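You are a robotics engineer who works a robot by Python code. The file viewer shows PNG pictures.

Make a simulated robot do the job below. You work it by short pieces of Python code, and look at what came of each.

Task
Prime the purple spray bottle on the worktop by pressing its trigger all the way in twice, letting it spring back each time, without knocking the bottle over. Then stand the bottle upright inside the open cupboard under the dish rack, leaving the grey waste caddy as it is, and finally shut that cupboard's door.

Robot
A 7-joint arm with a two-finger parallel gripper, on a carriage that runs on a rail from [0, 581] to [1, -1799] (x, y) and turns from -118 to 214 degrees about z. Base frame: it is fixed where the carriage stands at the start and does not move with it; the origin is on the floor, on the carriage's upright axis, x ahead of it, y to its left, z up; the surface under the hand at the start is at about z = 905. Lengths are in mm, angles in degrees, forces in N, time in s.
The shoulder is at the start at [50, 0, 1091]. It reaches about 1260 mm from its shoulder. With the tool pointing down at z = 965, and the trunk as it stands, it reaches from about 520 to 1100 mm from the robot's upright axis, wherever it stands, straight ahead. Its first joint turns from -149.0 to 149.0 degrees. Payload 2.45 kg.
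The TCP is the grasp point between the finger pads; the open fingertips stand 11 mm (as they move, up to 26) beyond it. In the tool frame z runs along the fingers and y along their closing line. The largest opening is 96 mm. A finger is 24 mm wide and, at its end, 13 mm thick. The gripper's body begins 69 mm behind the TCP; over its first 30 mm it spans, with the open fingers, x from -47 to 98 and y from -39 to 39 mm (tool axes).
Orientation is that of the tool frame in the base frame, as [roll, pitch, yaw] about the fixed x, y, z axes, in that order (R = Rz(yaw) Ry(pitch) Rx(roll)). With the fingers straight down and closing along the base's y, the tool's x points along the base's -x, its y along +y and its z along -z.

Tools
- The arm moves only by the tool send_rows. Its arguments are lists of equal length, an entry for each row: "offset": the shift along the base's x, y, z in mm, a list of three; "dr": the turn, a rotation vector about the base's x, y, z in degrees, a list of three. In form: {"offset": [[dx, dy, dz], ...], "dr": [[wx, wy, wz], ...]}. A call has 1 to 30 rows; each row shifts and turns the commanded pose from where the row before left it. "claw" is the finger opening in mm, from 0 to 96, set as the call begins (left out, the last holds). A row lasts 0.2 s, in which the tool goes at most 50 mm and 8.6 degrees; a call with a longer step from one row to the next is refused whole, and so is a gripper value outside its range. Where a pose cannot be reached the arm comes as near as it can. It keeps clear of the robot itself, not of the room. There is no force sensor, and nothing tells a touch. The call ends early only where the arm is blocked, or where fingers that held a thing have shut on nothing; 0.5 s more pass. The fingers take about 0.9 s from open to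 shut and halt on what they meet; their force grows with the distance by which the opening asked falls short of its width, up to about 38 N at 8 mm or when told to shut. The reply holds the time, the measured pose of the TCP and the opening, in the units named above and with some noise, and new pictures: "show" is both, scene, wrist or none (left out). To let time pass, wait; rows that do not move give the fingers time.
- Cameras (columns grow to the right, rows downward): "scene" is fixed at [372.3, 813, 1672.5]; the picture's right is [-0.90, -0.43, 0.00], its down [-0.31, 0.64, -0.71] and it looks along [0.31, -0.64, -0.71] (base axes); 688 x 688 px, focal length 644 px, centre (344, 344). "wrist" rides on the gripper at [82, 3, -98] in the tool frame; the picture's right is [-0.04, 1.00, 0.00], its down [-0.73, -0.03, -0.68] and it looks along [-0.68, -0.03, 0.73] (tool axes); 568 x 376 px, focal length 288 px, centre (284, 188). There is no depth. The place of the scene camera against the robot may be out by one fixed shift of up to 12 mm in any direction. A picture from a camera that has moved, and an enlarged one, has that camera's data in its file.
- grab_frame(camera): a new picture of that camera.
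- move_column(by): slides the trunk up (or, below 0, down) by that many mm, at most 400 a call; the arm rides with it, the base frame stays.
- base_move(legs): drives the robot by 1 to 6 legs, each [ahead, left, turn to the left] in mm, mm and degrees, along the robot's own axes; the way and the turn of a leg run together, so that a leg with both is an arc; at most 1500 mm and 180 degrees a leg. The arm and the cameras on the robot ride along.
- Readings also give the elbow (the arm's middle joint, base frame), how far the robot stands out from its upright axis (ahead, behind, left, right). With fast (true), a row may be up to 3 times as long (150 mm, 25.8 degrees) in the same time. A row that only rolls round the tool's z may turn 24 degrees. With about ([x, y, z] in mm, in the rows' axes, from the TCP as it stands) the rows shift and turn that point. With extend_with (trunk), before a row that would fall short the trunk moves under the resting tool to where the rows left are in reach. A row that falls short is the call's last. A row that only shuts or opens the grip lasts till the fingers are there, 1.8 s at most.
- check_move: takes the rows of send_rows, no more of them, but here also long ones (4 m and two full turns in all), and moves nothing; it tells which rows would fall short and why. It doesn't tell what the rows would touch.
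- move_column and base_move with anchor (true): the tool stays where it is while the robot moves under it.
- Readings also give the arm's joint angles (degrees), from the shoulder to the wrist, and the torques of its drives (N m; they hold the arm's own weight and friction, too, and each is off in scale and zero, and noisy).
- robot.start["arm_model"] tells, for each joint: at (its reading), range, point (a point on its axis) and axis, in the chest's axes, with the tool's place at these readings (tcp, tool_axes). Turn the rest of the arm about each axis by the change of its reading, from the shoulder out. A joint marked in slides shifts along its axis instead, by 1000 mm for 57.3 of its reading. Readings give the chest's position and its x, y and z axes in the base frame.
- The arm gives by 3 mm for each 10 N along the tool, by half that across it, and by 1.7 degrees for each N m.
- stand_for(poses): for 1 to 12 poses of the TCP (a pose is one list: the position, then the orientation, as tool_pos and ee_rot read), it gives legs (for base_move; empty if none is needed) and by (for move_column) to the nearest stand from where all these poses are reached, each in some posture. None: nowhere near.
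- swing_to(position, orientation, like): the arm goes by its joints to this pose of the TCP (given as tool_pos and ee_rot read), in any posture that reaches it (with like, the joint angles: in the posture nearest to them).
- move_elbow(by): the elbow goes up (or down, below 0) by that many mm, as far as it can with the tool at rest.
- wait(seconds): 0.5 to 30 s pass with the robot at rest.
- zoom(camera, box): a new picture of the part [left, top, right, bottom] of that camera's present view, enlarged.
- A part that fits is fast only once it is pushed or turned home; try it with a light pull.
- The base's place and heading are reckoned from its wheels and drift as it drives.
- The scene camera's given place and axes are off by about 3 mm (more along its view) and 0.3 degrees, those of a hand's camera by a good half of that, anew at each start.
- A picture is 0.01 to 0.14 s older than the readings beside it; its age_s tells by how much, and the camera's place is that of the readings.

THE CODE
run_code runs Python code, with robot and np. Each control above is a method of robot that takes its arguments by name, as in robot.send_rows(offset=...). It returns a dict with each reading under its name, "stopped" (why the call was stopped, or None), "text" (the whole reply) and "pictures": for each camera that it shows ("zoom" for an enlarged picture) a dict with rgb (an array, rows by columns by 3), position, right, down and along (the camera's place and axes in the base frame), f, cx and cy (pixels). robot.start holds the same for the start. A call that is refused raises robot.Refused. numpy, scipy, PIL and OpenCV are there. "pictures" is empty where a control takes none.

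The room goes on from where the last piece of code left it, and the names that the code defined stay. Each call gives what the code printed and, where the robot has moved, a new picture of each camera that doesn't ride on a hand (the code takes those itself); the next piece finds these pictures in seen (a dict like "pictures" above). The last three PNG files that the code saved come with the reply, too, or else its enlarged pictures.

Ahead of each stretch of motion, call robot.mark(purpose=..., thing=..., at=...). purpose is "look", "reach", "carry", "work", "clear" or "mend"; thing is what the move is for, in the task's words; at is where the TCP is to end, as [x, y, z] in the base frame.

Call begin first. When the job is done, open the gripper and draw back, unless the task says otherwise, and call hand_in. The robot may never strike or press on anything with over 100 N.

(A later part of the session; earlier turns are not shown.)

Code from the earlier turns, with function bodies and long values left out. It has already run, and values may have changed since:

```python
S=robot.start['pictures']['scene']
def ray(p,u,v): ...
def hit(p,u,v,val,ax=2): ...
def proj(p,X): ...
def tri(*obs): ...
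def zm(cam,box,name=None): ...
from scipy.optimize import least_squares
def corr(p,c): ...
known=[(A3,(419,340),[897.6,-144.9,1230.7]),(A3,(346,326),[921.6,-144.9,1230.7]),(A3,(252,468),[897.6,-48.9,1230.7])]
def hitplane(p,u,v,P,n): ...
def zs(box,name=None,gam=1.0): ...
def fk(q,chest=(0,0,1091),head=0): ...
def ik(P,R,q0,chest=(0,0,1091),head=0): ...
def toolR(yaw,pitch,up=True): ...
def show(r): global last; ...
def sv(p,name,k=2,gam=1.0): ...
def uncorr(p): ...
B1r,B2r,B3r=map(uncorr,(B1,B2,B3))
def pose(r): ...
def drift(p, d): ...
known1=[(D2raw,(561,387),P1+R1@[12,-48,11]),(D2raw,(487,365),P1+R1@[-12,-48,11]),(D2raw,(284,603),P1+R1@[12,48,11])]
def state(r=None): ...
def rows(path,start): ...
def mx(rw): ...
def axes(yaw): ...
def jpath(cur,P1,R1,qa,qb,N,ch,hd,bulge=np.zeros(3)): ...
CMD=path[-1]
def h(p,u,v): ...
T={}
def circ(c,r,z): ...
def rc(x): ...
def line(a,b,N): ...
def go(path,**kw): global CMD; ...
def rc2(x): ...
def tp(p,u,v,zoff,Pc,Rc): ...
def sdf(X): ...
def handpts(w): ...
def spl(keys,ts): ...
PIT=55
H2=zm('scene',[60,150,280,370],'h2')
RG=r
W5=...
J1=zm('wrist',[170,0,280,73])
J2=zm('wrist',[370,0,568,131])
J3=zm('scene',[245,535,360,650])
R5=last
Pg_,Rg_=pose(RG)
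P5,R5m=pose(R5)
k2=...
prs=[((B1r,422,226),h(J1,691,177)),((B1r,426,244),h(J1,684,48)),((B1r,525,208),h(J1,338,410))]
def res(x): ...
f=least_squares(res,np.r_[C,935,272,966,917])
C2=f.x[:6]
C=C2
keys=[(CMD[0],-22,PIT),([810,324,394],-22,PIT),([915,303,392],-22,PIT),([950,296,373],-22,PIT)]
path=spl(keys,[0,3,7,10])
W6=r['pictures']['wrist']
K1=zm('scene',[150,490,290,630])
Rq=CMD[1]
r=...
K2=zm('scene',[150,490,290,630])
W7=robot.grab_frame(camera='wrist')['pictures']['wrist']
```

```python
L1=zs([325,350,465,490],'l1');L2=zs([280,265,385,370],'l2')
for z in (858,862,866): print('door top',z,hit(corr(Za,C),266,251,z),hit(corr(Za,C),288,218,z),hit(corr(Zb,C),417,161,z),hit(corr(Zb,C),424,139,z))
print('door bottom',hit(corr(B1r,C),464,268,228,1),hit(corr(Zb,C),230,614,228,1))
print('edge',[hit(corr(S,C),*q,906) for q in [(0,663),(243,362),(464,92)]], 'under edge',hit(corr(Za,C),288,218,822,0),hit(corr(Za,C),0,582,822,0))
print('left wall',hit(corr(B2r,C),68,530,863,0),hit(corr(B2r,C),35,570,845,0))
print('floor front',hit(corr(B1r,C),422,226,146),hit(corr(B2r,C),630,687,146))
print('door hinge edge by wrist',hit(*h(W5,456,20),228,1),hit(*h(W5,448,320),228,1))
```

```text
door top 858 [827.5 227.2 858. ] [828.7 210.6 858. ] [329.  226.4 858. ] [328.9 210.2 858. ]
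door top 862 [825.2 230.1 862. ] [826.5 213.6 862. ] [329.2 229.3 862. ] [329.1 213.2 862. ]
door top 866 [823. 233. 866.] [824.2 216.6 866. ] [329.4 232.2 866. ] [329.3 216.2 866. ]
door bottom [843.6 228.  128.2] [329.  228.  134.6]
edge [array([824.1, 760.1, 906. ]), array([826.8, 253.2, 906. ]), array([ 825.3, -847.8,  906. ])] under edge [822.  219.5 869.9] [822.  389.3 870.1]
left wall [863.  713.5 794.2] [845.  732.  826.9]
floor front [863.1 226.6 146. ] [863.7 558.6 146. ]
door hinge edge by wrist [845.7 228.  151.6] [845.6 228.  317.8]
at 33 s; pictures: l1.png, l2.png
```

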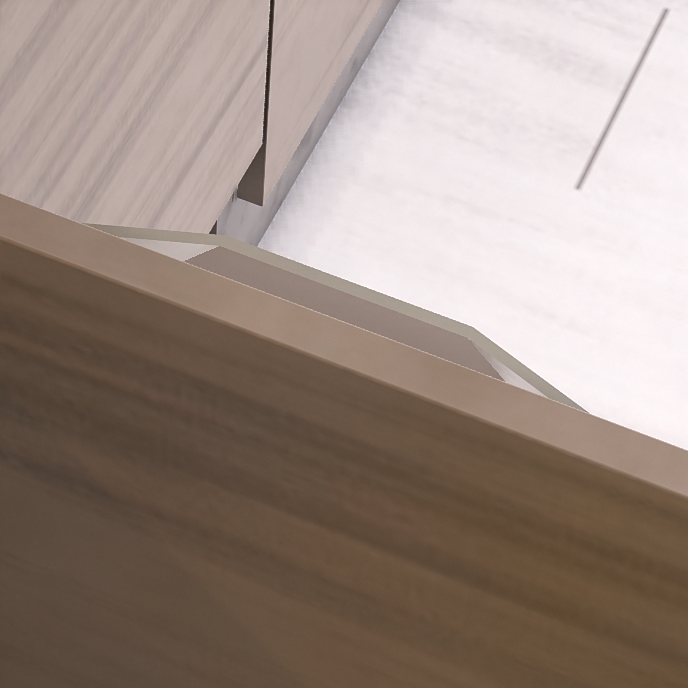

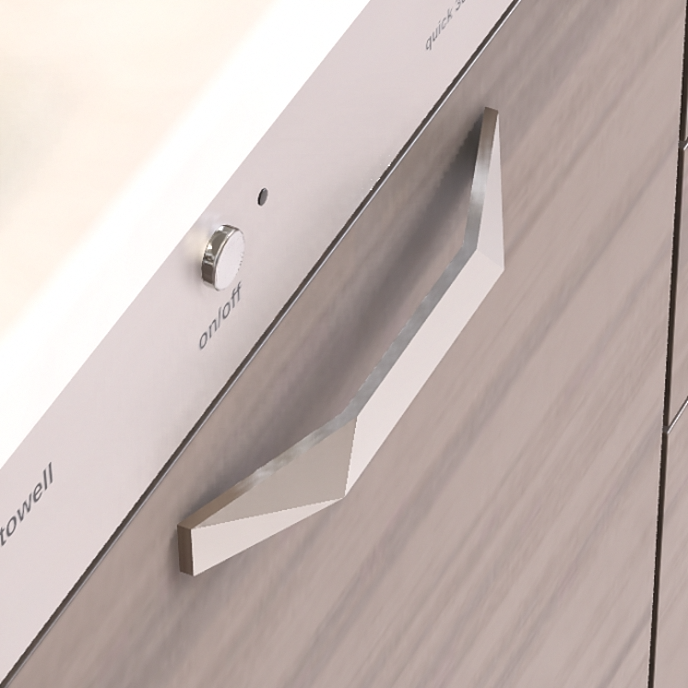

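```python
for z in (810,825,840): print(z,hit(L1,222,235,z),hit(L1,473,328,z))
print([hit(L2,*q,845,0) for q in [(178,525),(180,572),(485,107)]])
HG=np.array([845.,211,0])
def doorax(th):
    t=np.radians(th);return np.array([-np.cos(t),np.sin(t),0]),np.array([-np.sin(t),-np.cos(t),0])
def bx(Q,lo,hi):
    d=np.maximum(np.array(lo)-Q,Q-np.array(hi));return np.linalg.norm(np.maximum(d,0),axis=1)+np.minimum(d.max(1),0)
def env(X,th):
    e,m=doorax(th);Q=np.c_[(X-HG)@e,(X-HG)@m,X[:,2]]
    return np.array([bx(Q,[0,-18,128],[517,0,863]),bx(Q,[115,0,780],[400,42,842]),np.min([bx(X,[823,-900,868],[1500,1200,907]),bx(X,[863,209,0],[1500,227,870])],axis=0)])
def report(path,w,ths=None):
    qq,ch,hd=state()
    for i,(p,R) in enumerate(path):
        th=0 if ths is None else ths[i]
        qq=ik(p,R,qq,ch,hd);pts=fk(qq,ch,hd)[2];arm=np.linspace(pts[1],pts[5],30);wr=np.linspace(pts[5],p-R[:,2]*115,5)
        print(p,'hand',env(handpts(w)@R.T+p,th).min(1).round(),'arm',round(min(env(arm,th).min()-80,env(wr,th).min()-55)),qq)
robot.mark(purpose='clear',thing='purple spray bottle',at=[790,357,490])
r=go([CMD],claw=50)
keys=[(CMD[0],-22,PIT),(CMD[0]-Rq[:,2]*66,-22,PIT),([790,357,490],-22,PIT)]
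pathA=spl(keys,[0,3,7]);report(pathA,50);print(mx(rows(pathA,CMD)))
W8=robot.grab_frame(camera='wrist')['pictures']['wrist'];sv(W8,'w8',2,0.8)
```

```text
810 [642.5 157.6 810. ] [548.6 157.5 810. ]
825 [637.8 169.1 825. ] [545.5 169.  825. ]
840 [633.  180.7 840. ] [542.4 180.5 840. ]
[array([845. ,  18.1, 720.8]), array([845. ,  18.5, 700. ]), array([ 845. , -206. ,  722.1])]
(1, np.float64(0.0), np.float64(0.0))
stopped None
time 34.2
tool_pos [948.5, 295.0, 355.3]
ee_rot [179.6, 34.9, 158.0]
gripper_width 49.6
joint angles [9.3, 55.0, 14.7, 14.7, -17.9, -21.6, 26.5]
joint torques [2.63, 27.63, -24.1, -16.82, -0.12, 0.74, -0.06]
robot x, y, heading [-4.1, 481.1, -0.8]
chest position [0.0, 479.9, 1091.4]
cmd [950. 296. 356.]
[943.1 299.  373.5] hand [ 63. 353.  28.] arm 37 [  8.9  55.6  14.2  14.2 -18.7 -22.3  27.5]
[930.7 304.  391.5] hand [ 59. 333.  33.] arm 42 [  8.7  56.1  13.6  13.6 -18.6 -22.8  27.5]
[914.9 310.2 410.1] hand [ 53. 311.  39.] arm 48 [  8.5  56.4  12.9  12.9 -18.7 -23.2  27.8]
[894.  318.3 429.2] hand [ 53. 286.  47.] arm 56 [  8.1  56.7  12.1  12.1 -19.  -23.5  28.3]
[865.3 329.  448.9] hand [ 56. 261.  58.] arm 67 [  7.6  56.7  11.1  11.1 -19.6 -23.7  29.3]
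[830.2 342.1 469.2] hand [ 69. 236.  76.] arm 80 [  7.   56.5   9.9   9.9 -20.6 -23.7  30.7]
[790. 357. 490.] hand [ 84. 217. 108.] arm 95 [  6.1  56.    8.6   8.6 -22.  -23.5  32.8]
(7, np.float64(47.68753065377797), np.float64(0.0))
at 35 s; pictures: scene, w8.png
```

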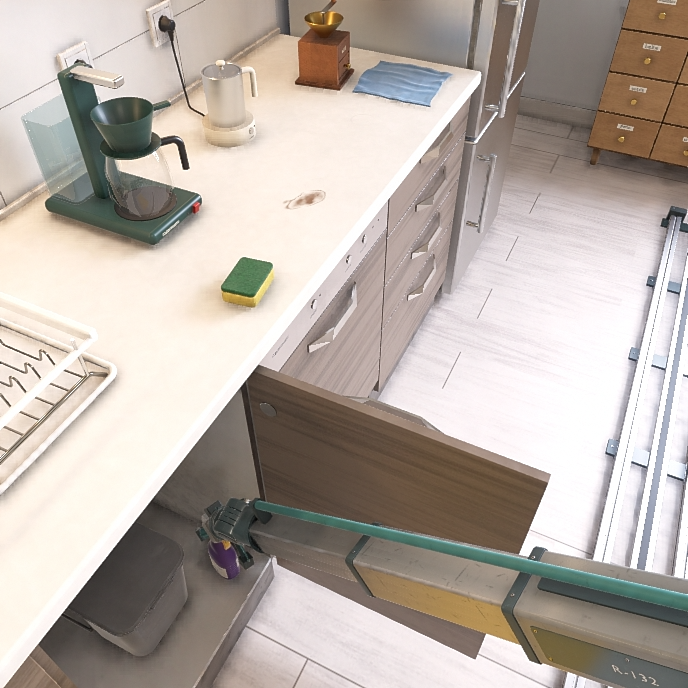

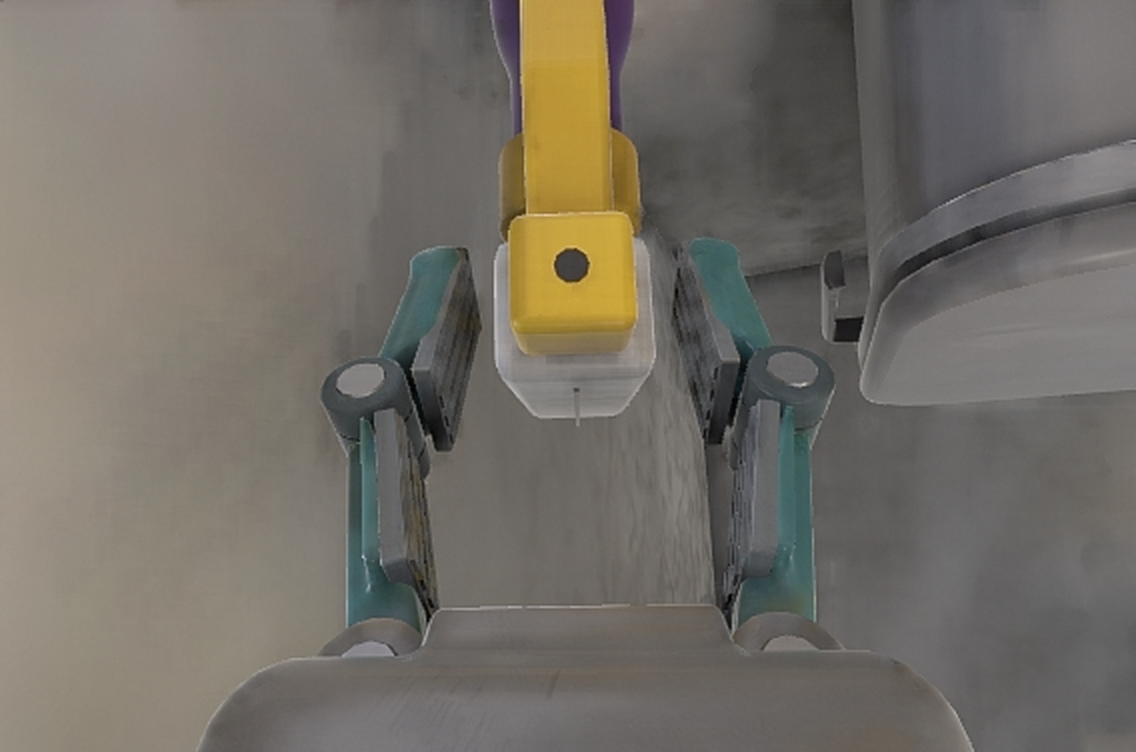

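```python
r=go(pathA,show='wrist');W9=r['pictures']['wrist'];sv(W9,'w9',2,0.8)
M1=zm('scene',[60,450,298,688]);sv(M1,'m1',1,0.7)
RR,ZT=300,735
TIP=np.array([[x,y,26] for x in(-11,11) for y in(-11,11)])
def push(th,gap=0):
    e,m=doorax(th);yaw=np.interp(th,[0,45,90],[55,30,5]);pit=np.interp(th,[0,45,90],[45,45,40]);R=toolR(yaw,pit,False)
    c=HG+e*RR+[0,0,ZT]-R[:,2]*26
    d=(((TIP@R.T+c)-HG)@m).min();return c+m*(gap-d),R
P0,R0=push(0,25);print(P0)
keys=[(CMD[0],-22,PIT),([690,350,740],-2,55),([630,300,905],20,55),([590,210,940],38,53),([555,115,885],50,48),([535,105,800],55,45),(P0,55,45)]
pathB=spl(keys,[0,6,11,14,17,20,23]);report(pathB,0);print(mx(rows(pathB,CMD)))
ths=[0,2,5,10,15,20,25,30,35,40,45,50,55,60,65,70,74,78,81,84]
pathC=[push(t) for t in ths];report(pathC,0,ths);print(mx(rows(pathC,pathB[-1])))
print(robot.check_move(**rows(pathB[1::2]+pathC[1::2]+[push(90)],CMD))['text'])
```

```text
(7, np.float64(47.68753065377797), np.float64(0.0))
stopped None
time 37.4
tool_pos [789.5, 355.9, 489.6]
ee_rot [179.6, 34.9, 158.0]
gripper_width 49.6
joint angles [6.4, 56.0, 8.6, 8.6, -20.8, -23.3, 31.5]
joint torques [1.98, 21.38, -23.34, -15.87, -0.08, 0.7, -0.11]
robot x, y, heading [-4.1, 481.1, -0.8]
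chest position [0.0, 479.9, 1091.5]
cmd [790. 357. 490.]
[534.5 158.3 753.4]
[771.2 356.8 535.6] hand [ 91. 178. 131.] arm 89 [  6.9  58.2   7.4   7.4 -15.9 -24.5  23.9]
[753.2 356.1 579.7] hand [ 90. 145. 142.] arm 82 [  7.8  60.5   6.3   6.3  -9.7 -26.   14.9]
[736.  355.1 622.3] hand [ 88. 121. 153.] arm 74 [  8.9  63.    5.2   5.2  -3.8 -28.1   5.9]
[719.7 353.7 663.2] hand [ 86. 108. 150.] arm 65 [ 10.1  65.8   4.3   4.3   1.7 -30.8  -2.7]
[704.4 352.  702.4] hand [ 84. 102. 142.] arm 57 [ 11.4  68.7   3.5   3.5   6.6 -34.1 -10.8]
[690. 350. 740.] hand [ 82. 100. 140.] arm 57 [ 12.8  71.8   2.8   2.8  10.8 -37.9 -18.1]
[676.9 345.9 778. ] hand [ 73.  91. 146.] arm 60 [ 14.5  75.4   2.3   2.3  14.5 -42.5 -25. ]
[665.  338.4 816.5] hand [ 56.  74. 148.] arm 58 [ 16.6  79.3   1.8   1.8  17.9 -48.  -31.7]
[653.6 327.8 852.6] hand [ 38.  57. 146.] arm 66 [ 19.   83.1   1.6   1.6  20.9 -53.9 -38.2]
[642.1 314.9 883.1] hand [ 25.  53. 154.] arm 78 [ 21.8  86.5   1.5   1.5  23.9 -59.8 -44.8]
[630. 300. 905.] hand [ 41.  63. 165.] arm 90 [ 24.8  89.    1.5   1.5  26.8 -65.4 -51.7]
[616.8 276.6 921.4] hand [ 49.  76. 178.] arm 98 [ 28.7  90.7   1.8   1.8  30.1 -71.5 -60.2]
[603.1 243.5 934.6] hand [ 44.  69. 192.] arm 110 [ 33.5  91.9   2.3   2.3  33.5 -78.1 -69.7]
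[590. 210. 940.] hand [ 49.  70. 206.] arm 119 [ 37.8  92.2   2.9   2.9  36.1 -83.8 -77.9]
[577.3 173.  930.7] hand [ 46.  61. 218.] arm 125 [ 42.1  90.9   3.6   3.6  38.3 -87.9 -86. ]
[565.1 135.5 909.2] hand [ 59.  44. 231.] arm 123 [ 46.   88.4   4.4   4.4  40.3 -91.2 -93.9]
[555. 115. 885.] hand [ 68.  40. 241.] arm 116 [ 48.3  85.9   4.9   4.9  41.4 -93.  -99.5]
[546.1 109.7 857.5] hand [ 72.  31. 251.] arm 102 [  49.4   83.1    5.1    5.1   42.1  -93.5 -103.9]
[538.5 106.3 826. ] hand [ 75.  33. 262.] arm 87 [  50.3   80.1    5.3    5.3   42.6  -93.5 -107.9]
[535. 105. 800.] hand [ 77.  35. 265.] arm 71 [  50.7   77.8    5.5    5.5   42.7  -92.7 -110.3]
[534.7 112.5 781. ] hand [ 69.  28. 265.] arm 58 [  50.3   76.     5.5    5.5   42.8  -91.1 -111.2]
[534.5 131.9 765.1] hand [ 50.  22. 266.] arm 43 [  49.2   74.3    5.2    5.2   43.1  -89.1 -111.6]
[534.5 158.3 753.4] hand [ 23.   1. 268.] arm 22 [  47.6   72.8    4.7    4.7   43.5  -87.  -111.5]
(23, np.float64(49.367982626486466), np.float64(6.500660133249183))
[534.5 183.3 753.4] hand [ -2.  -8. 268.] arm -3 [  45.9   72.3    4.2    4.2   44.   -85.5 -110.7]
[533.9 194.  753.4] hand [ -2.  -7. 269.] arm -2 [  45.3   71.9    3.9    3.9   44.4  -84.1 -109.7]
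[533.8 210.2 753.4] hand [ -2.  -7. 270.] arm -1 [  44.2   71.5    3.5    3.5   45.1  -81.9 -108.2]
[535.5 237.  753.4] hand [ -2.  -7. 270.] arm 1 [  42.1   70.6    2.8    2.8   46.2  -78.1 -105.5]
[539.5 263.6 753.4] hand [ -2.  -7. 268.] arm 3 [  39.6   69.9    2.2    2.2   47.3  -73.9 -102.6]
[545.8 289.7 753.4] hand [ -2.  -7. 263.] arm 4 [ 36.7  69.1   1.7   1.7  48.3 -69.5 -99.4]
[554.4 315.2 753.4] hand [ -1.  -7. 257.] arm 6 [ 33.4  68.5   1.3   1.3  49.1 -64.8 -95.9]
[565.1 339.8 753.4] hand [ -1.  -7. 248.] arm 7 [ 29.9  68.1   1.    1.   49.6 -60.1 -91.9]
[578.  363.4 753.4] hand [ -1.  -7. 237.] arm 8 [ 26.1  67.8   0.8   0.8  49.7 -55.2 -87.6]
[592.9 385.7 753.4] hand [ -1.  -7. 224.] arm 9 [ 22.3  67.7   0.8   0.8  49.3 -50.5 -82.7]
[609.6 406.6 753.4] hand [ -1.  -7. 210.] arm 10 [ 18.4  67.8   0.8   0.8  48.2 -46.  -77.2]
[628.  425.9 753.2] hand [ -1.  -7. 194.] arm 11 [ 14.9  67.8   1.    1.   47.2 -41.5 -72. ]
[648.1 443.5 753. ] hand [ -1.  -4. 178.] arm 12 [ 11.6  68.    1.2   1.2  45.3 -37.4 -66.2]
[669.6 459.3 752.8] hand [ -1.  -2. 159.] arm 14 [  8.6  68.4   1.6   1.6  42.6 -33.7 -59.8]
[692.4 473.1 752.7] hand [ -1.   0. 140.] arm 15 [  5.9  68.8   2.    2.   38.8 -30.4 -52.7]
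[716.3 484.8 752.5] hand [ -1.   2. 120.] arm 15 [  3.5  69.4   2.5   2.5  34.  -27.6 -44.9]
[736.1 492.6 752.3] hand [ -1.   3. 103.] arm 16 [  1.9  69.8   3.    3.   29.4 -25.8 -38.2]
[756.3 499.  752.2] hand [-1.  3. 86.] arm 16 [  0.6  70.3   3.5   3.5  24.3 -24.3 -31.1]
[771.4 502.7 752.1] hand [-1.  3. 75.] arm 17 [ -0.3  70.6   3.8   3.8  20.3 -23.4 -25.6]
[786.6 505.7 751.9] hand [-1.  3. 63.] arm 17 [ -1.1  70.9   4.2   4.2  16.  -22.7 -20.1]
(20, np.float64(26.907007028185852), np.float64(2.832777947841905))
every row is in reach
at 37 s; pictures: scene, w9.png, m1.png
```

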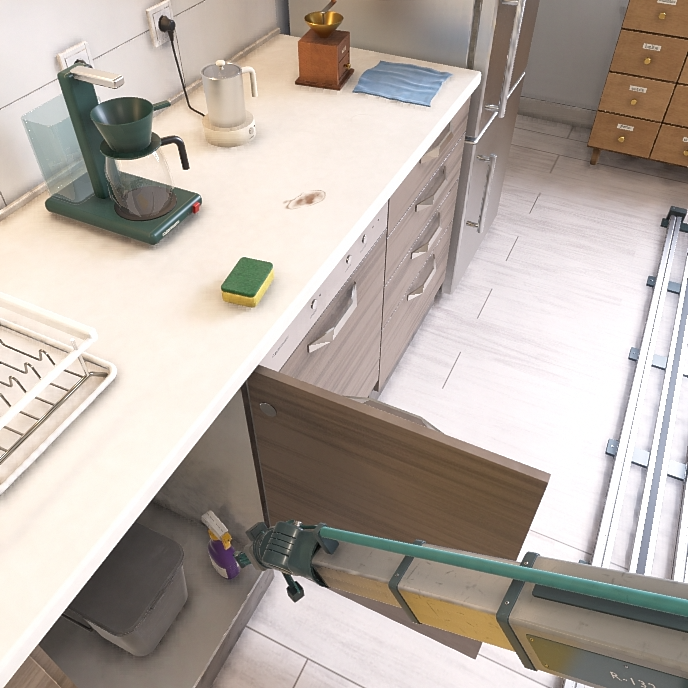

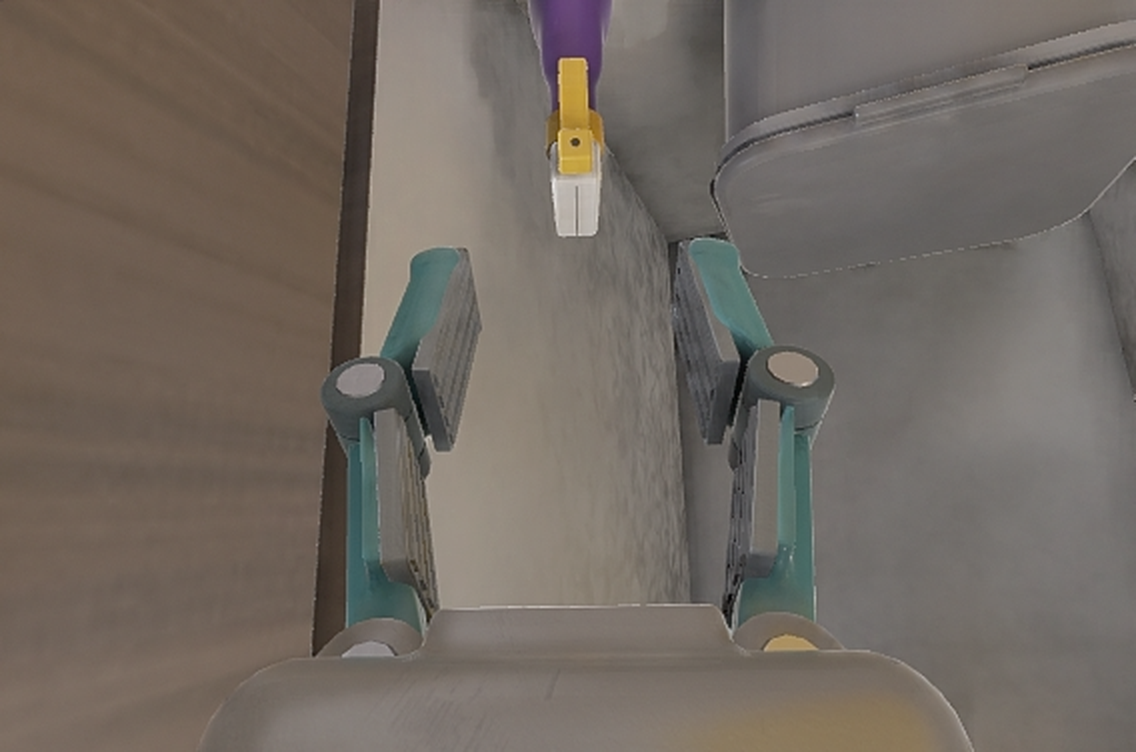

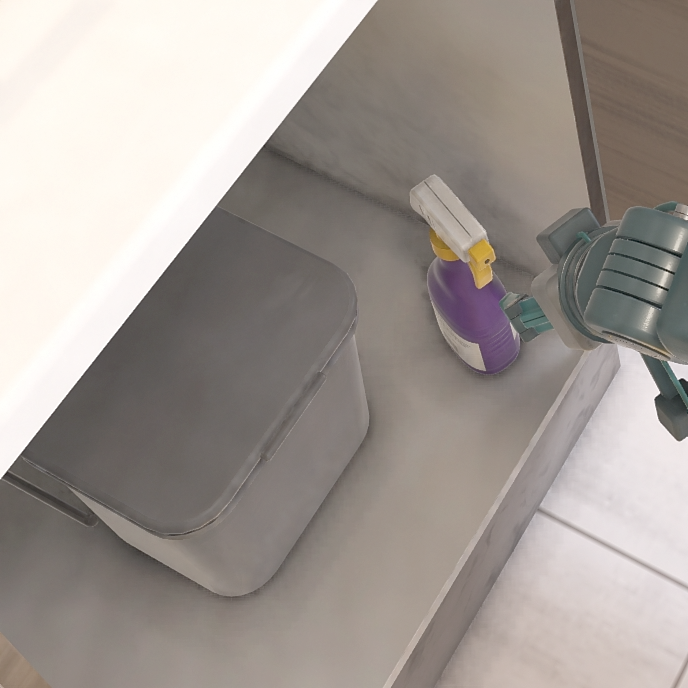

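```python
RR,ZT,OUT=262,803,42
def push(th,gap=0):
    e,m=doorax(th);yaw=np.interp(th,[0,90],[58,3]);R=toolR(yaw,PIT,False)
    c=HG+e*RR+[0,0,ZT]-R[:,2]*26
    d=(((TIP@R.T+c)-HG)@m).min();return c+m*(OUT+gap-d),R
P0,R0=push(0,22);print(P0)
keys=[(CMD[0],-22,PIT),([695,352,745],-4,PIT),([635,305,915],18,PIT),([600,210,942],36,PIT),([580,128,890],50,PIT),(P0,58,PIT)]
pathB=spl(keys,[0,6,11,14,17,20]);report(pathB,0);print(mx(rows(pathB,CMD)))
pathC=[push(t) for t in ths+[90]];report(pathC[::4],0,(ths+[90])[::4])
t=robot.check_move(**rows(pathB[1::2]+pathC[::2],CMD))['text'];print(t)
if 'every row' in t and mx(rows(pathB,CMD))[1]<50:
    robot.mark(purpose='reach',thing='cupboard door',at=[float(v) for v in P0])
    r=go(pathB,claw=0,show='wrist');W10=r['pictures']['wrist'];sv(W10,'w10',2,0.8)
    N1=zs([325,340,485,500],'n1')
```

```text
[575.1 120.9 824.3]
[772.4 356.8 536.4] hand [ 91. 178. 131.] arm 90 [  6.8  58.3   7.4   7.4 -16.6 -24.8  25. ]
[755.5 356.4 581.3] hand [ 90. 145. 140.] arm 84 [  7.6  60.7   6.3   6.3 -11.  -26.4  16.9]
[739.3 355.7 624.6] hand [ 89. 121. 151.] arm 77 [  8.5  63.3   5.3   5.3  -5.6 -28.5   8.8]
[723.7 354.7 666.4] hand [ 88. 109. 144.] arm 69 [  9.6  66.2   4.4   4.4  -0.5 -31.2   0.9]
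[709.  353.5 706.5] hand [ 86. 104. 135.] arm 62 [ 10.7  69.2   3.6   3.6   4.1 -34.4  -6.7]
[695. 352. 745.] hand [ 84. 102. 132.] arm 65 [ 12.   72.4   2.9   2.9   8.2 -38.  -13.7]
[681.9 348.5 784.6] hand [ 81.  99. 142.] arm 66 [ 13.6  76.1   2.3   2.3  11.9 -42.6 -20.5]
[669.8 341.6 825.4] hand [ 64.  83. 140.] arm 67 [ 15.6  80.3   1.8   1.8  15.5 -48.  -27.3]
[658.1 331.7 863.5] hand [ 47.  68. 140.] arm 78 [ 18.   84.4   1.6   1.6  18.8 -53.9 -34.1]
[646.6 319.4 894.7] hand [ 40.  67. 149.] arm 92 [ 20.7  87.8   1.5   1.5  22.1 -59.8 -41. ]
[635. 305. 915.] hand [ 51.  75. 160.] arm 101 [ 23.7  90.1   1.5   1.5  25.3 -65.1 -48.1]
[622.6 280.1 928. ] hand [ 55.  83. 173.] arm 106 [ 27.7  91.5   1.8   1.8  28.7 -70.8 -56.9]
[610.2 244.3 938. ] hand [ 47.  72. 186.] arm 114 [ 32.5  92.5   2.4   2.4  31.7 -77.3 -66.3]
[600. 210. 942.] hand [ 51.  72. 196.] arm 123 [ 36.5  92.8   3.    3.   33.6 -82.9 -74.6]
[591.6 176.7 932.8] hand [ 47.  63. 205.] arm 127 [ 39.8  91.8   3.7   3.7  34.7 -86.8 -82.3]
[584.5 144.7 912.1] hand [ 53.  43. 212.] arm 124 [ 42.6  89.8   4.5   4.5  35.  -89.5 -89.6]
[580. 128. 890.] hand [ 57.  34. 217.] arm 114 [ 44.   87.8   5.    5.   34.9 -90.9 -95.1]
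[577.6 124.2 869.7] hand [ 59.  22. 220.] arm 101 [ 44.3  86.    5.3   5.3  34.6 -91.5 -99.1]
[575.8 121.8 847.8] hand [ 61.  19. 217.] arm 88 [  44.5   84.2    5.5    5.5   34.2  -91.6 -102.5]
[575.1 120.9 824.3] hand [ 62.  20. 215.] arm 74 [  44.5   82.2    5.7    5.7   33.9  -91.1 -105.3]
(20, np.float64(49.61826271075093), np.float64(6.357142857142852))
[575.1 142.9 824.3] hand [ 40.  -2. 215.] arm 57 [  43.1   82.     5.3    5.3   34.1  -90.2 -104.3]
[567.9 214.5 824.3] hand [ 40.  -2. 226.] arm 60 [ 38.6  81.    3.2   3.2  35.4 -81.6 -93.8]
[587.4 308.1 824.3] hand [ 41.  -1. 213.] arm 62 [ 28.4  79.8   1.4   1.4  34.4 -68.  -75.7]
[637.8 389.1 824.3] hand [ 41.  -1. 168.] arm 63 [ 15.8  79.7   1.2   1.2  27.3 -55.1 -51.9]
[708.6 445.3 824.3] hand [ 41.  -1. 105.] arm 63 [  5.7  80.6   2.5   2.5  14.7 -48.1 -26. ]
[778.5 472.2 824.3] hand [41. -1. 44.] arm 56 [  0.5  81.6   4.3   4.3   3.4 -46.7  -5.8]
every row is in reach
(20, np.float64(49.61826271075093), np.float64(6.357142857142852))
stopped None
time 42.0
tool_pos [574.2, 119.9, 822.0]
ee_rot [179.8, 34.8, -122.2]
gripper_width 0.2
joint angles [44.5, 82.0, 5.7, 5.7, 33.8, -91.0, -105.3]
joint torques [1.21, 21.37, -7.19, -2.98, 0.68, -0.01, -0.12]
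robot x, y, heading [-4.1, 481.1, -0.8]
chest position [0.0, 479.9, 1091.5]
cmd [575.1 120.9 824.3]
at 42 s; pictures: scene, w10.png, n1.png
```

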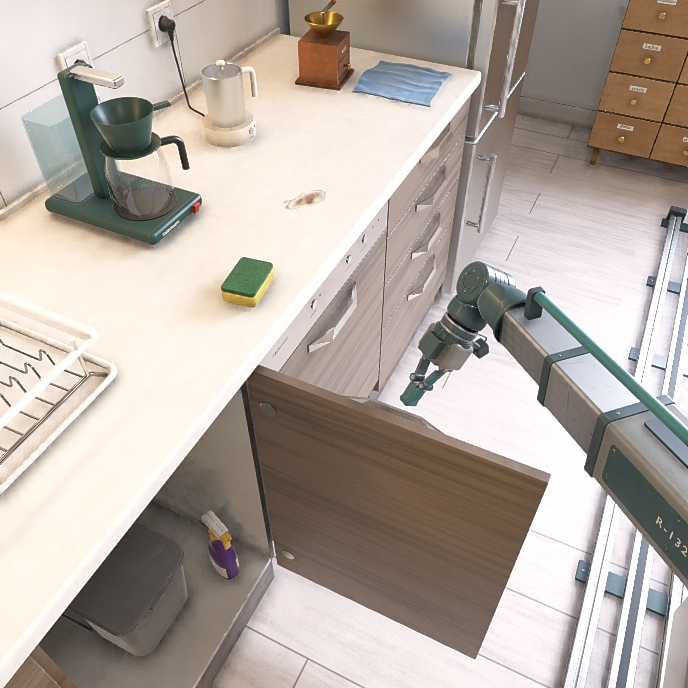

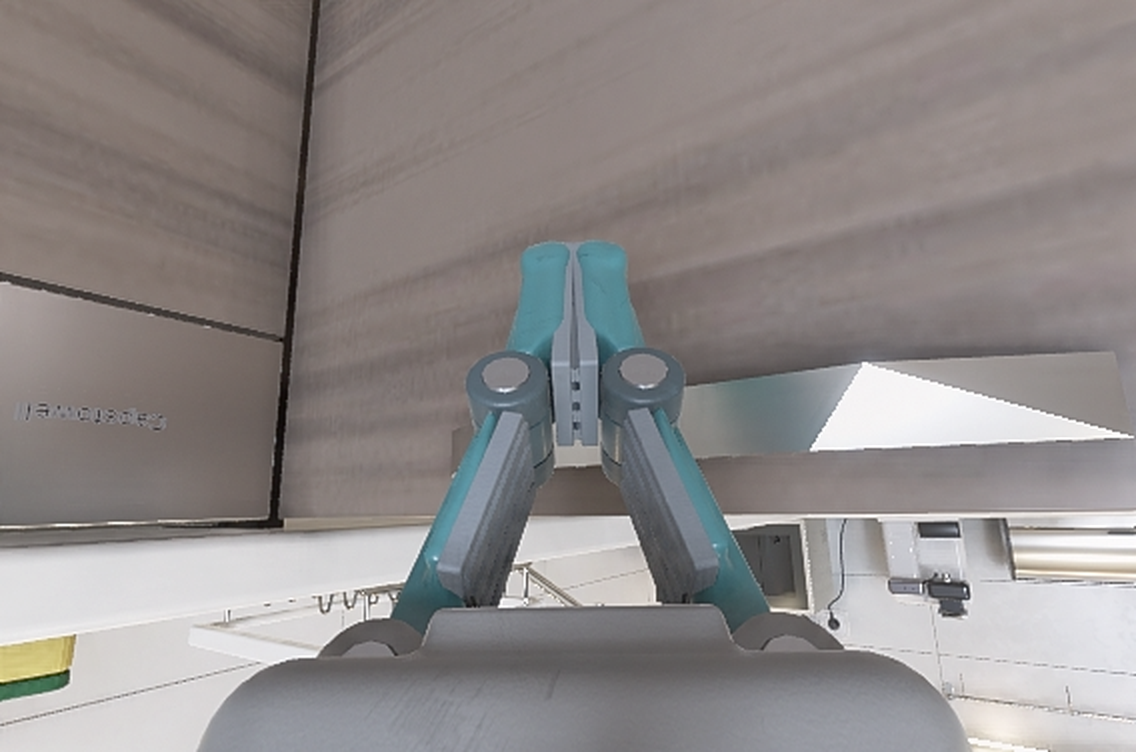

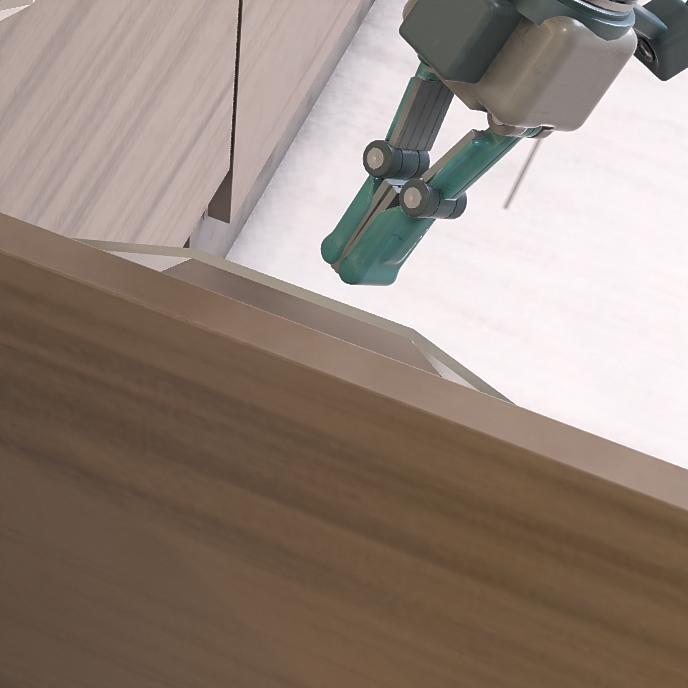

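```python
X,e=tri((L1,473,328),h(W10,810,452));print(X,e)
print('bottom',hit(*h(W10,865,362),X[1],1))
print('door top hinge corner',hit(*h(W10,284,518),845,0),hit(*h(W10,284,518),211,1))
print('handle ends',hit(*h(W10,1134,436),205,1),hit(*h(W10,1112,351),205,1),hit(*h(W10,453,430),205,1))
print('dishwasher panel line',[hit(*h(W10,*q,),845,0) for q in [(0,276),(282,339)]],[hit(L2,*q,845,0) for q in [(0,655),(520,0)]])
```

```text
[540.4 184.6 844.7] [1.1, 1.1]
bottom [523.2 184.6 822. ]
door top hinge corner [845.  218.3 860.4] [832.7 211.  860.2]
handle ends [471.7 205.  844.2] [472.  205.  823.6] [693.1 205.  822.7]
dishwasher panel line [array([845. ,  78.8, 752. ]), array([845. , 207.9, 751.8])] [array([845. , 123.2, 763.4]), array([ 845. , -233.5,  749.4])]
at 42 s; pictures: none, as the robot has not moved
```

```python
HG=np.array([845.,212.5,0]);RR,ZT,OUT=265,826,28
ths=[0.5,2.5,6,10,15,20,25,30,35,40,45,50,55,60,65,70,74,78,81,83.5,85.5,87]
pathC=[push(0,18),push(0,5)]+[push(t) for t in ths]
t=robot.check_move(**rows(pathC,CMD))['text'];print(t)
if 'every row' in t:
    robot.mark(purpose='work',thing='cupboard door',at=[float(v) for v in push(90)[0]])
    r=go(pathC,show='wrist');W11=r['pictures']['wrist'];sv(W11,'w11',2,0.8)
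    N2=zs([0,350,338,688],'n2')
```

```text
every row is in reach
(24, np.float64(30.30264014900352), np.float64(3.055555555555565))
stopped None
time 47.2
tool_pos [779.9, 471.4, 844.2]
ee_rot [-179.8, 34.8, -175.0]
gripper_width 0.2
joint angles [0.8, 83.5, 4.3, 4.3, 4.7, -48.9, -8.6]
joint torques [1.58, 20.79, -6.33, -2.79, 0.04, 0.85, -0.02]
robot x, y, heading [-4.1, 481.1, -0.8]
chest position [0.1, 479.9, 1091.5]
cmd [779.  473.9 847.3]
at 47 s; pictures: scene, w11.png, n2.png
```

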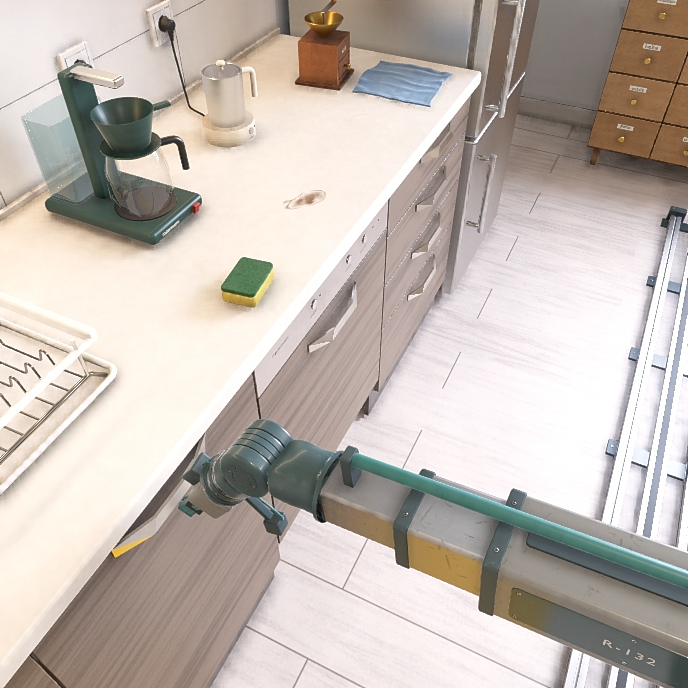

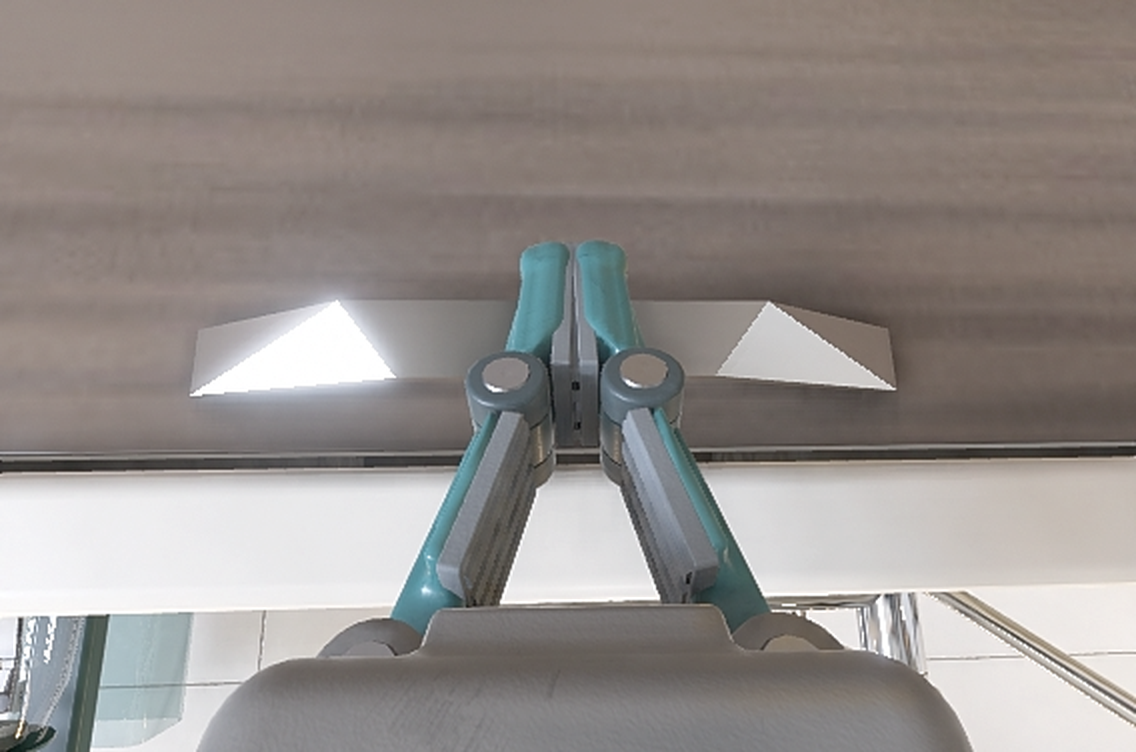

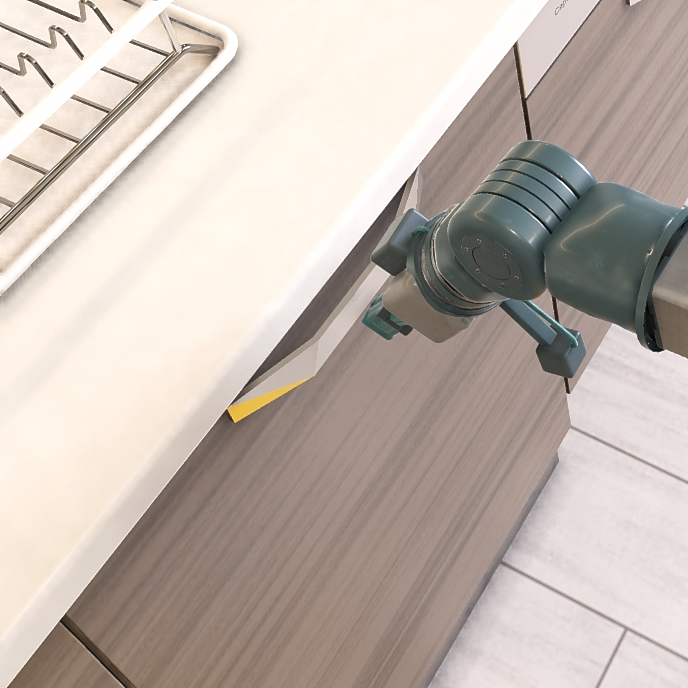

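```python
N3=zs([0,608,80,688],'n3',0.7);N4=zs([170,530,328,688],'n4',0.8)
print('bottom edge',hit(N2,571,427,131),hit(N2,410,686,131))
print('free edge',hit(N2,66,614,731,1),hit(N2,136,686,731,1),'neighbour',hit(N2,60,621,733,1))
print('handle',[hit(*h(W11,*q),822) for q in [(338,300),(770,302),(198,330),(888,329)]])
print(tri((N2,313,376),h(W11,770,302)))
```

```text
bottom edge [842.7 214.3 131. ] [851.2 545.9 131. ]
free edge [822.9 731.  866.6] [821.  731.  739.1] neighbour [836.9 733.  842.5]
handle [array([811.7, 409.9, 822. ]), array([814.5, 533.6, 822. ]), array([839.1, 357. , 822. ]), array([842.4, 586.4, 822. ])]
(array([810.4, 531.9, 823.4]), [0.1, 0.1])
at 47 s; pictures: n3.png, n4.png
```

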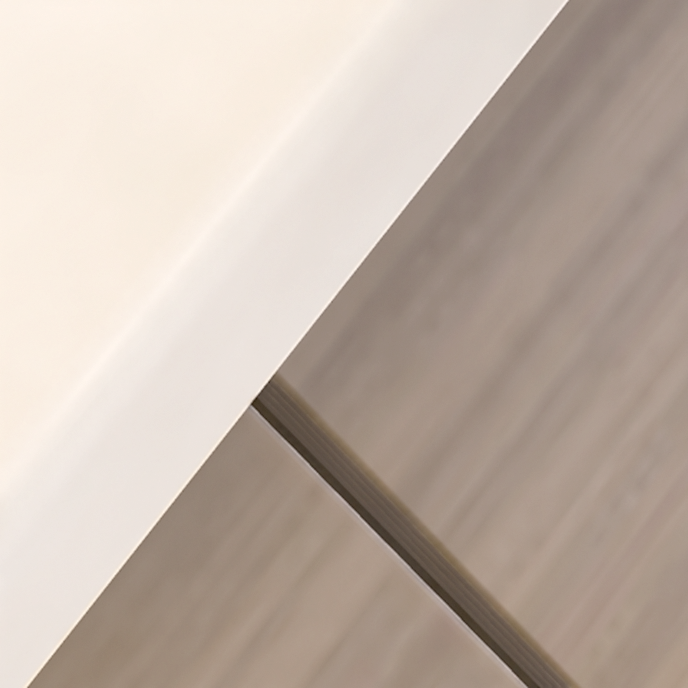

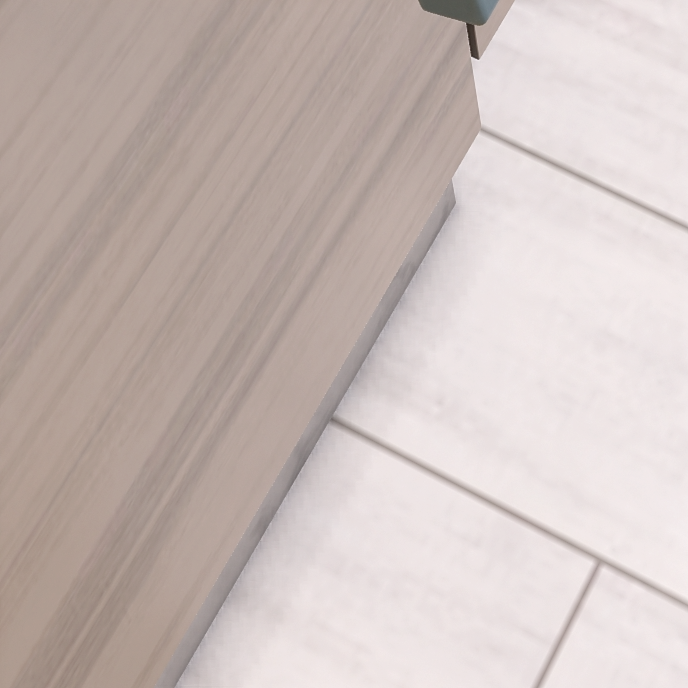

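```python
def ang(a,b): d=b-a;return a,b,round(np.degrees(np.arctan2(d[0],d[1])),2)
print('door',ang(hit(N4,481,127,131),hit(N4,155,687,131)))
print('plinth',ang(hit(N4,456,203,0),hit(N4,176,687,0)))
print('carcass',ang(hit(corr(B1r,C),422,226,146),hit(corr(B2r,C),630,687,146)))
print('gap',hit(N3,275,374,845,0),hit(N3,251,403,845,0))
N5=zs([175,640,223,688],'n5',0.8);N6=zs([250,530,298,578],'n6',0.8)
```

```text
door (array([843.7, 213. , 131. ]), array([842.1, 543.2, 131. ]), np.float64(-0.28))
plinth (array([873.2, 211.1,   0. ]), array([872. , 514.9,   0. ]), np.float64(-0.22))
carcass (array([863.1, 226.6, 146. ]), array([863.7, 558.6, 146. ]), np.float64(0.1))
gap [845.  727.1 828.8] [845.  731.6 829. ]
at 47 s; pictures: n5.png, n6.png
```

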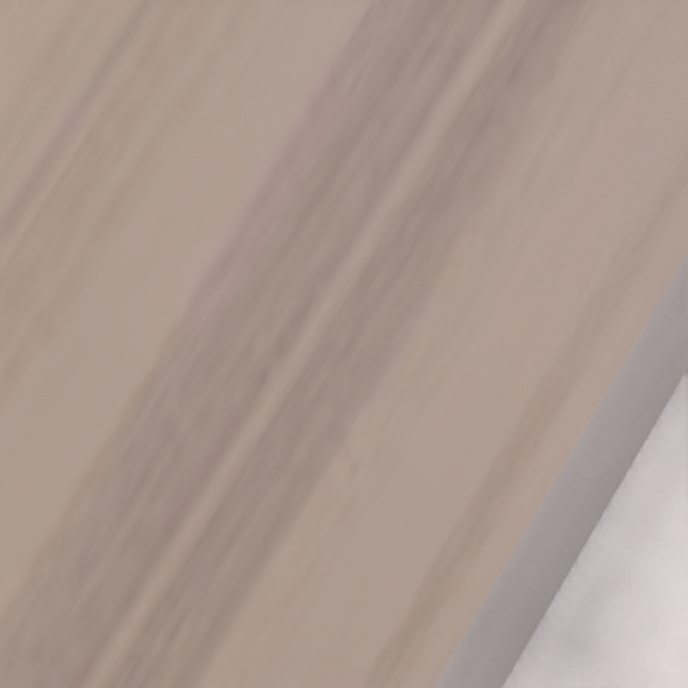

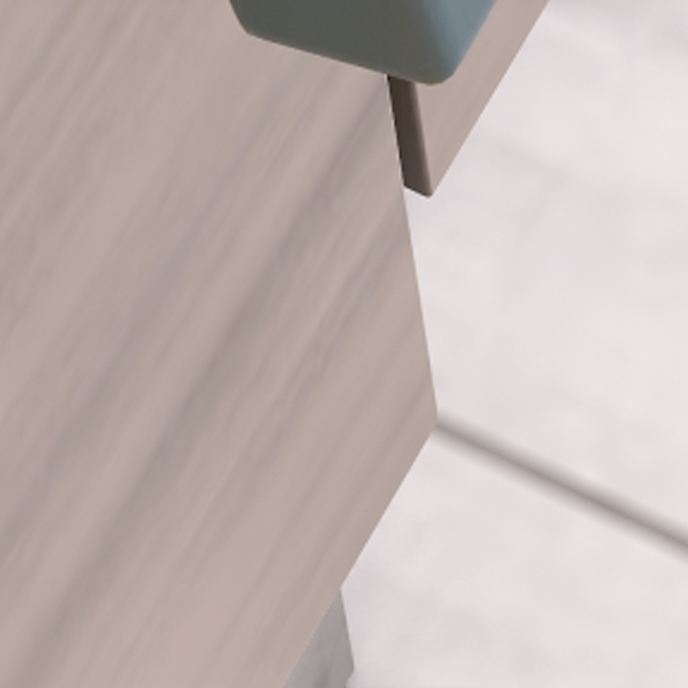

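```python
Pe=np.array([695,468,950.])
robot.mark(purpose='clear',thing='cupboard door',at=[695,468,950])
r=go(line(CMD,(Pe,CMD[1]),4),claw=96)
N7=zs([0,608,80,688],'n7',0.7)
```

```text
(4, np.float64(33.19714860386331), np.float64(8.299774375416428e-16))
stopped None
time 48.4
tool_pos [695.2, 465.2, 950.1]
ee_rot [-179.8, 34.7, -175.1]
gripper_width 96.2
joint angles [1.8, 93.9, 1.9, 1.9, 4.7, -59.5, -8.6]
joint torques [1.82, 18.47, 0.54, 3.07, 0.11, 0.78, -0.02]
robot x, y, heading [-4.1, 481.1, -0.8]
chest position [0.1, 479.9, 1091.4]
cmd [695. 468. 950.]
at 48 s; pictures: scene, n7.png
```

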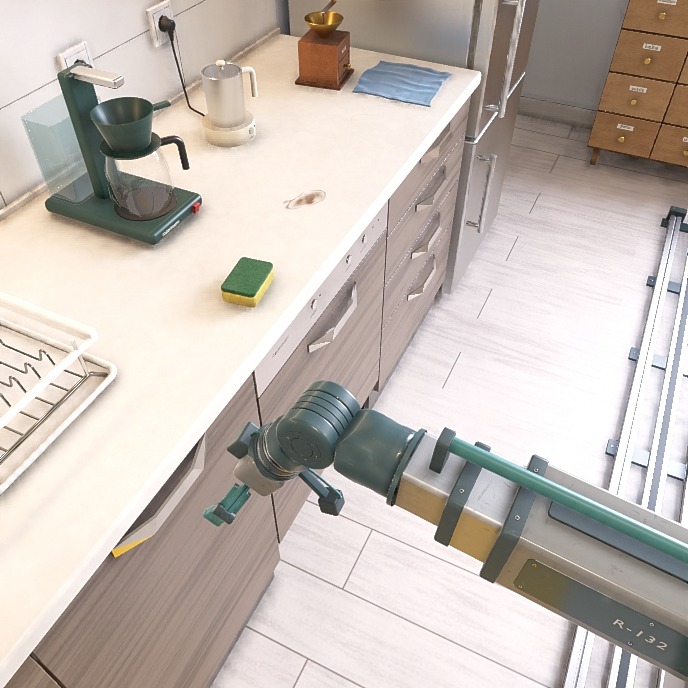

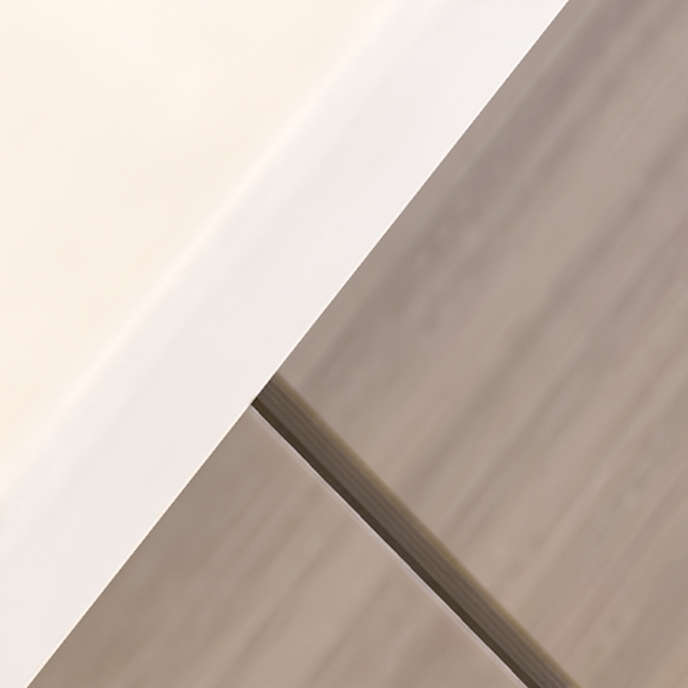

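Request:
hand_in()

```text
Handed in.
```

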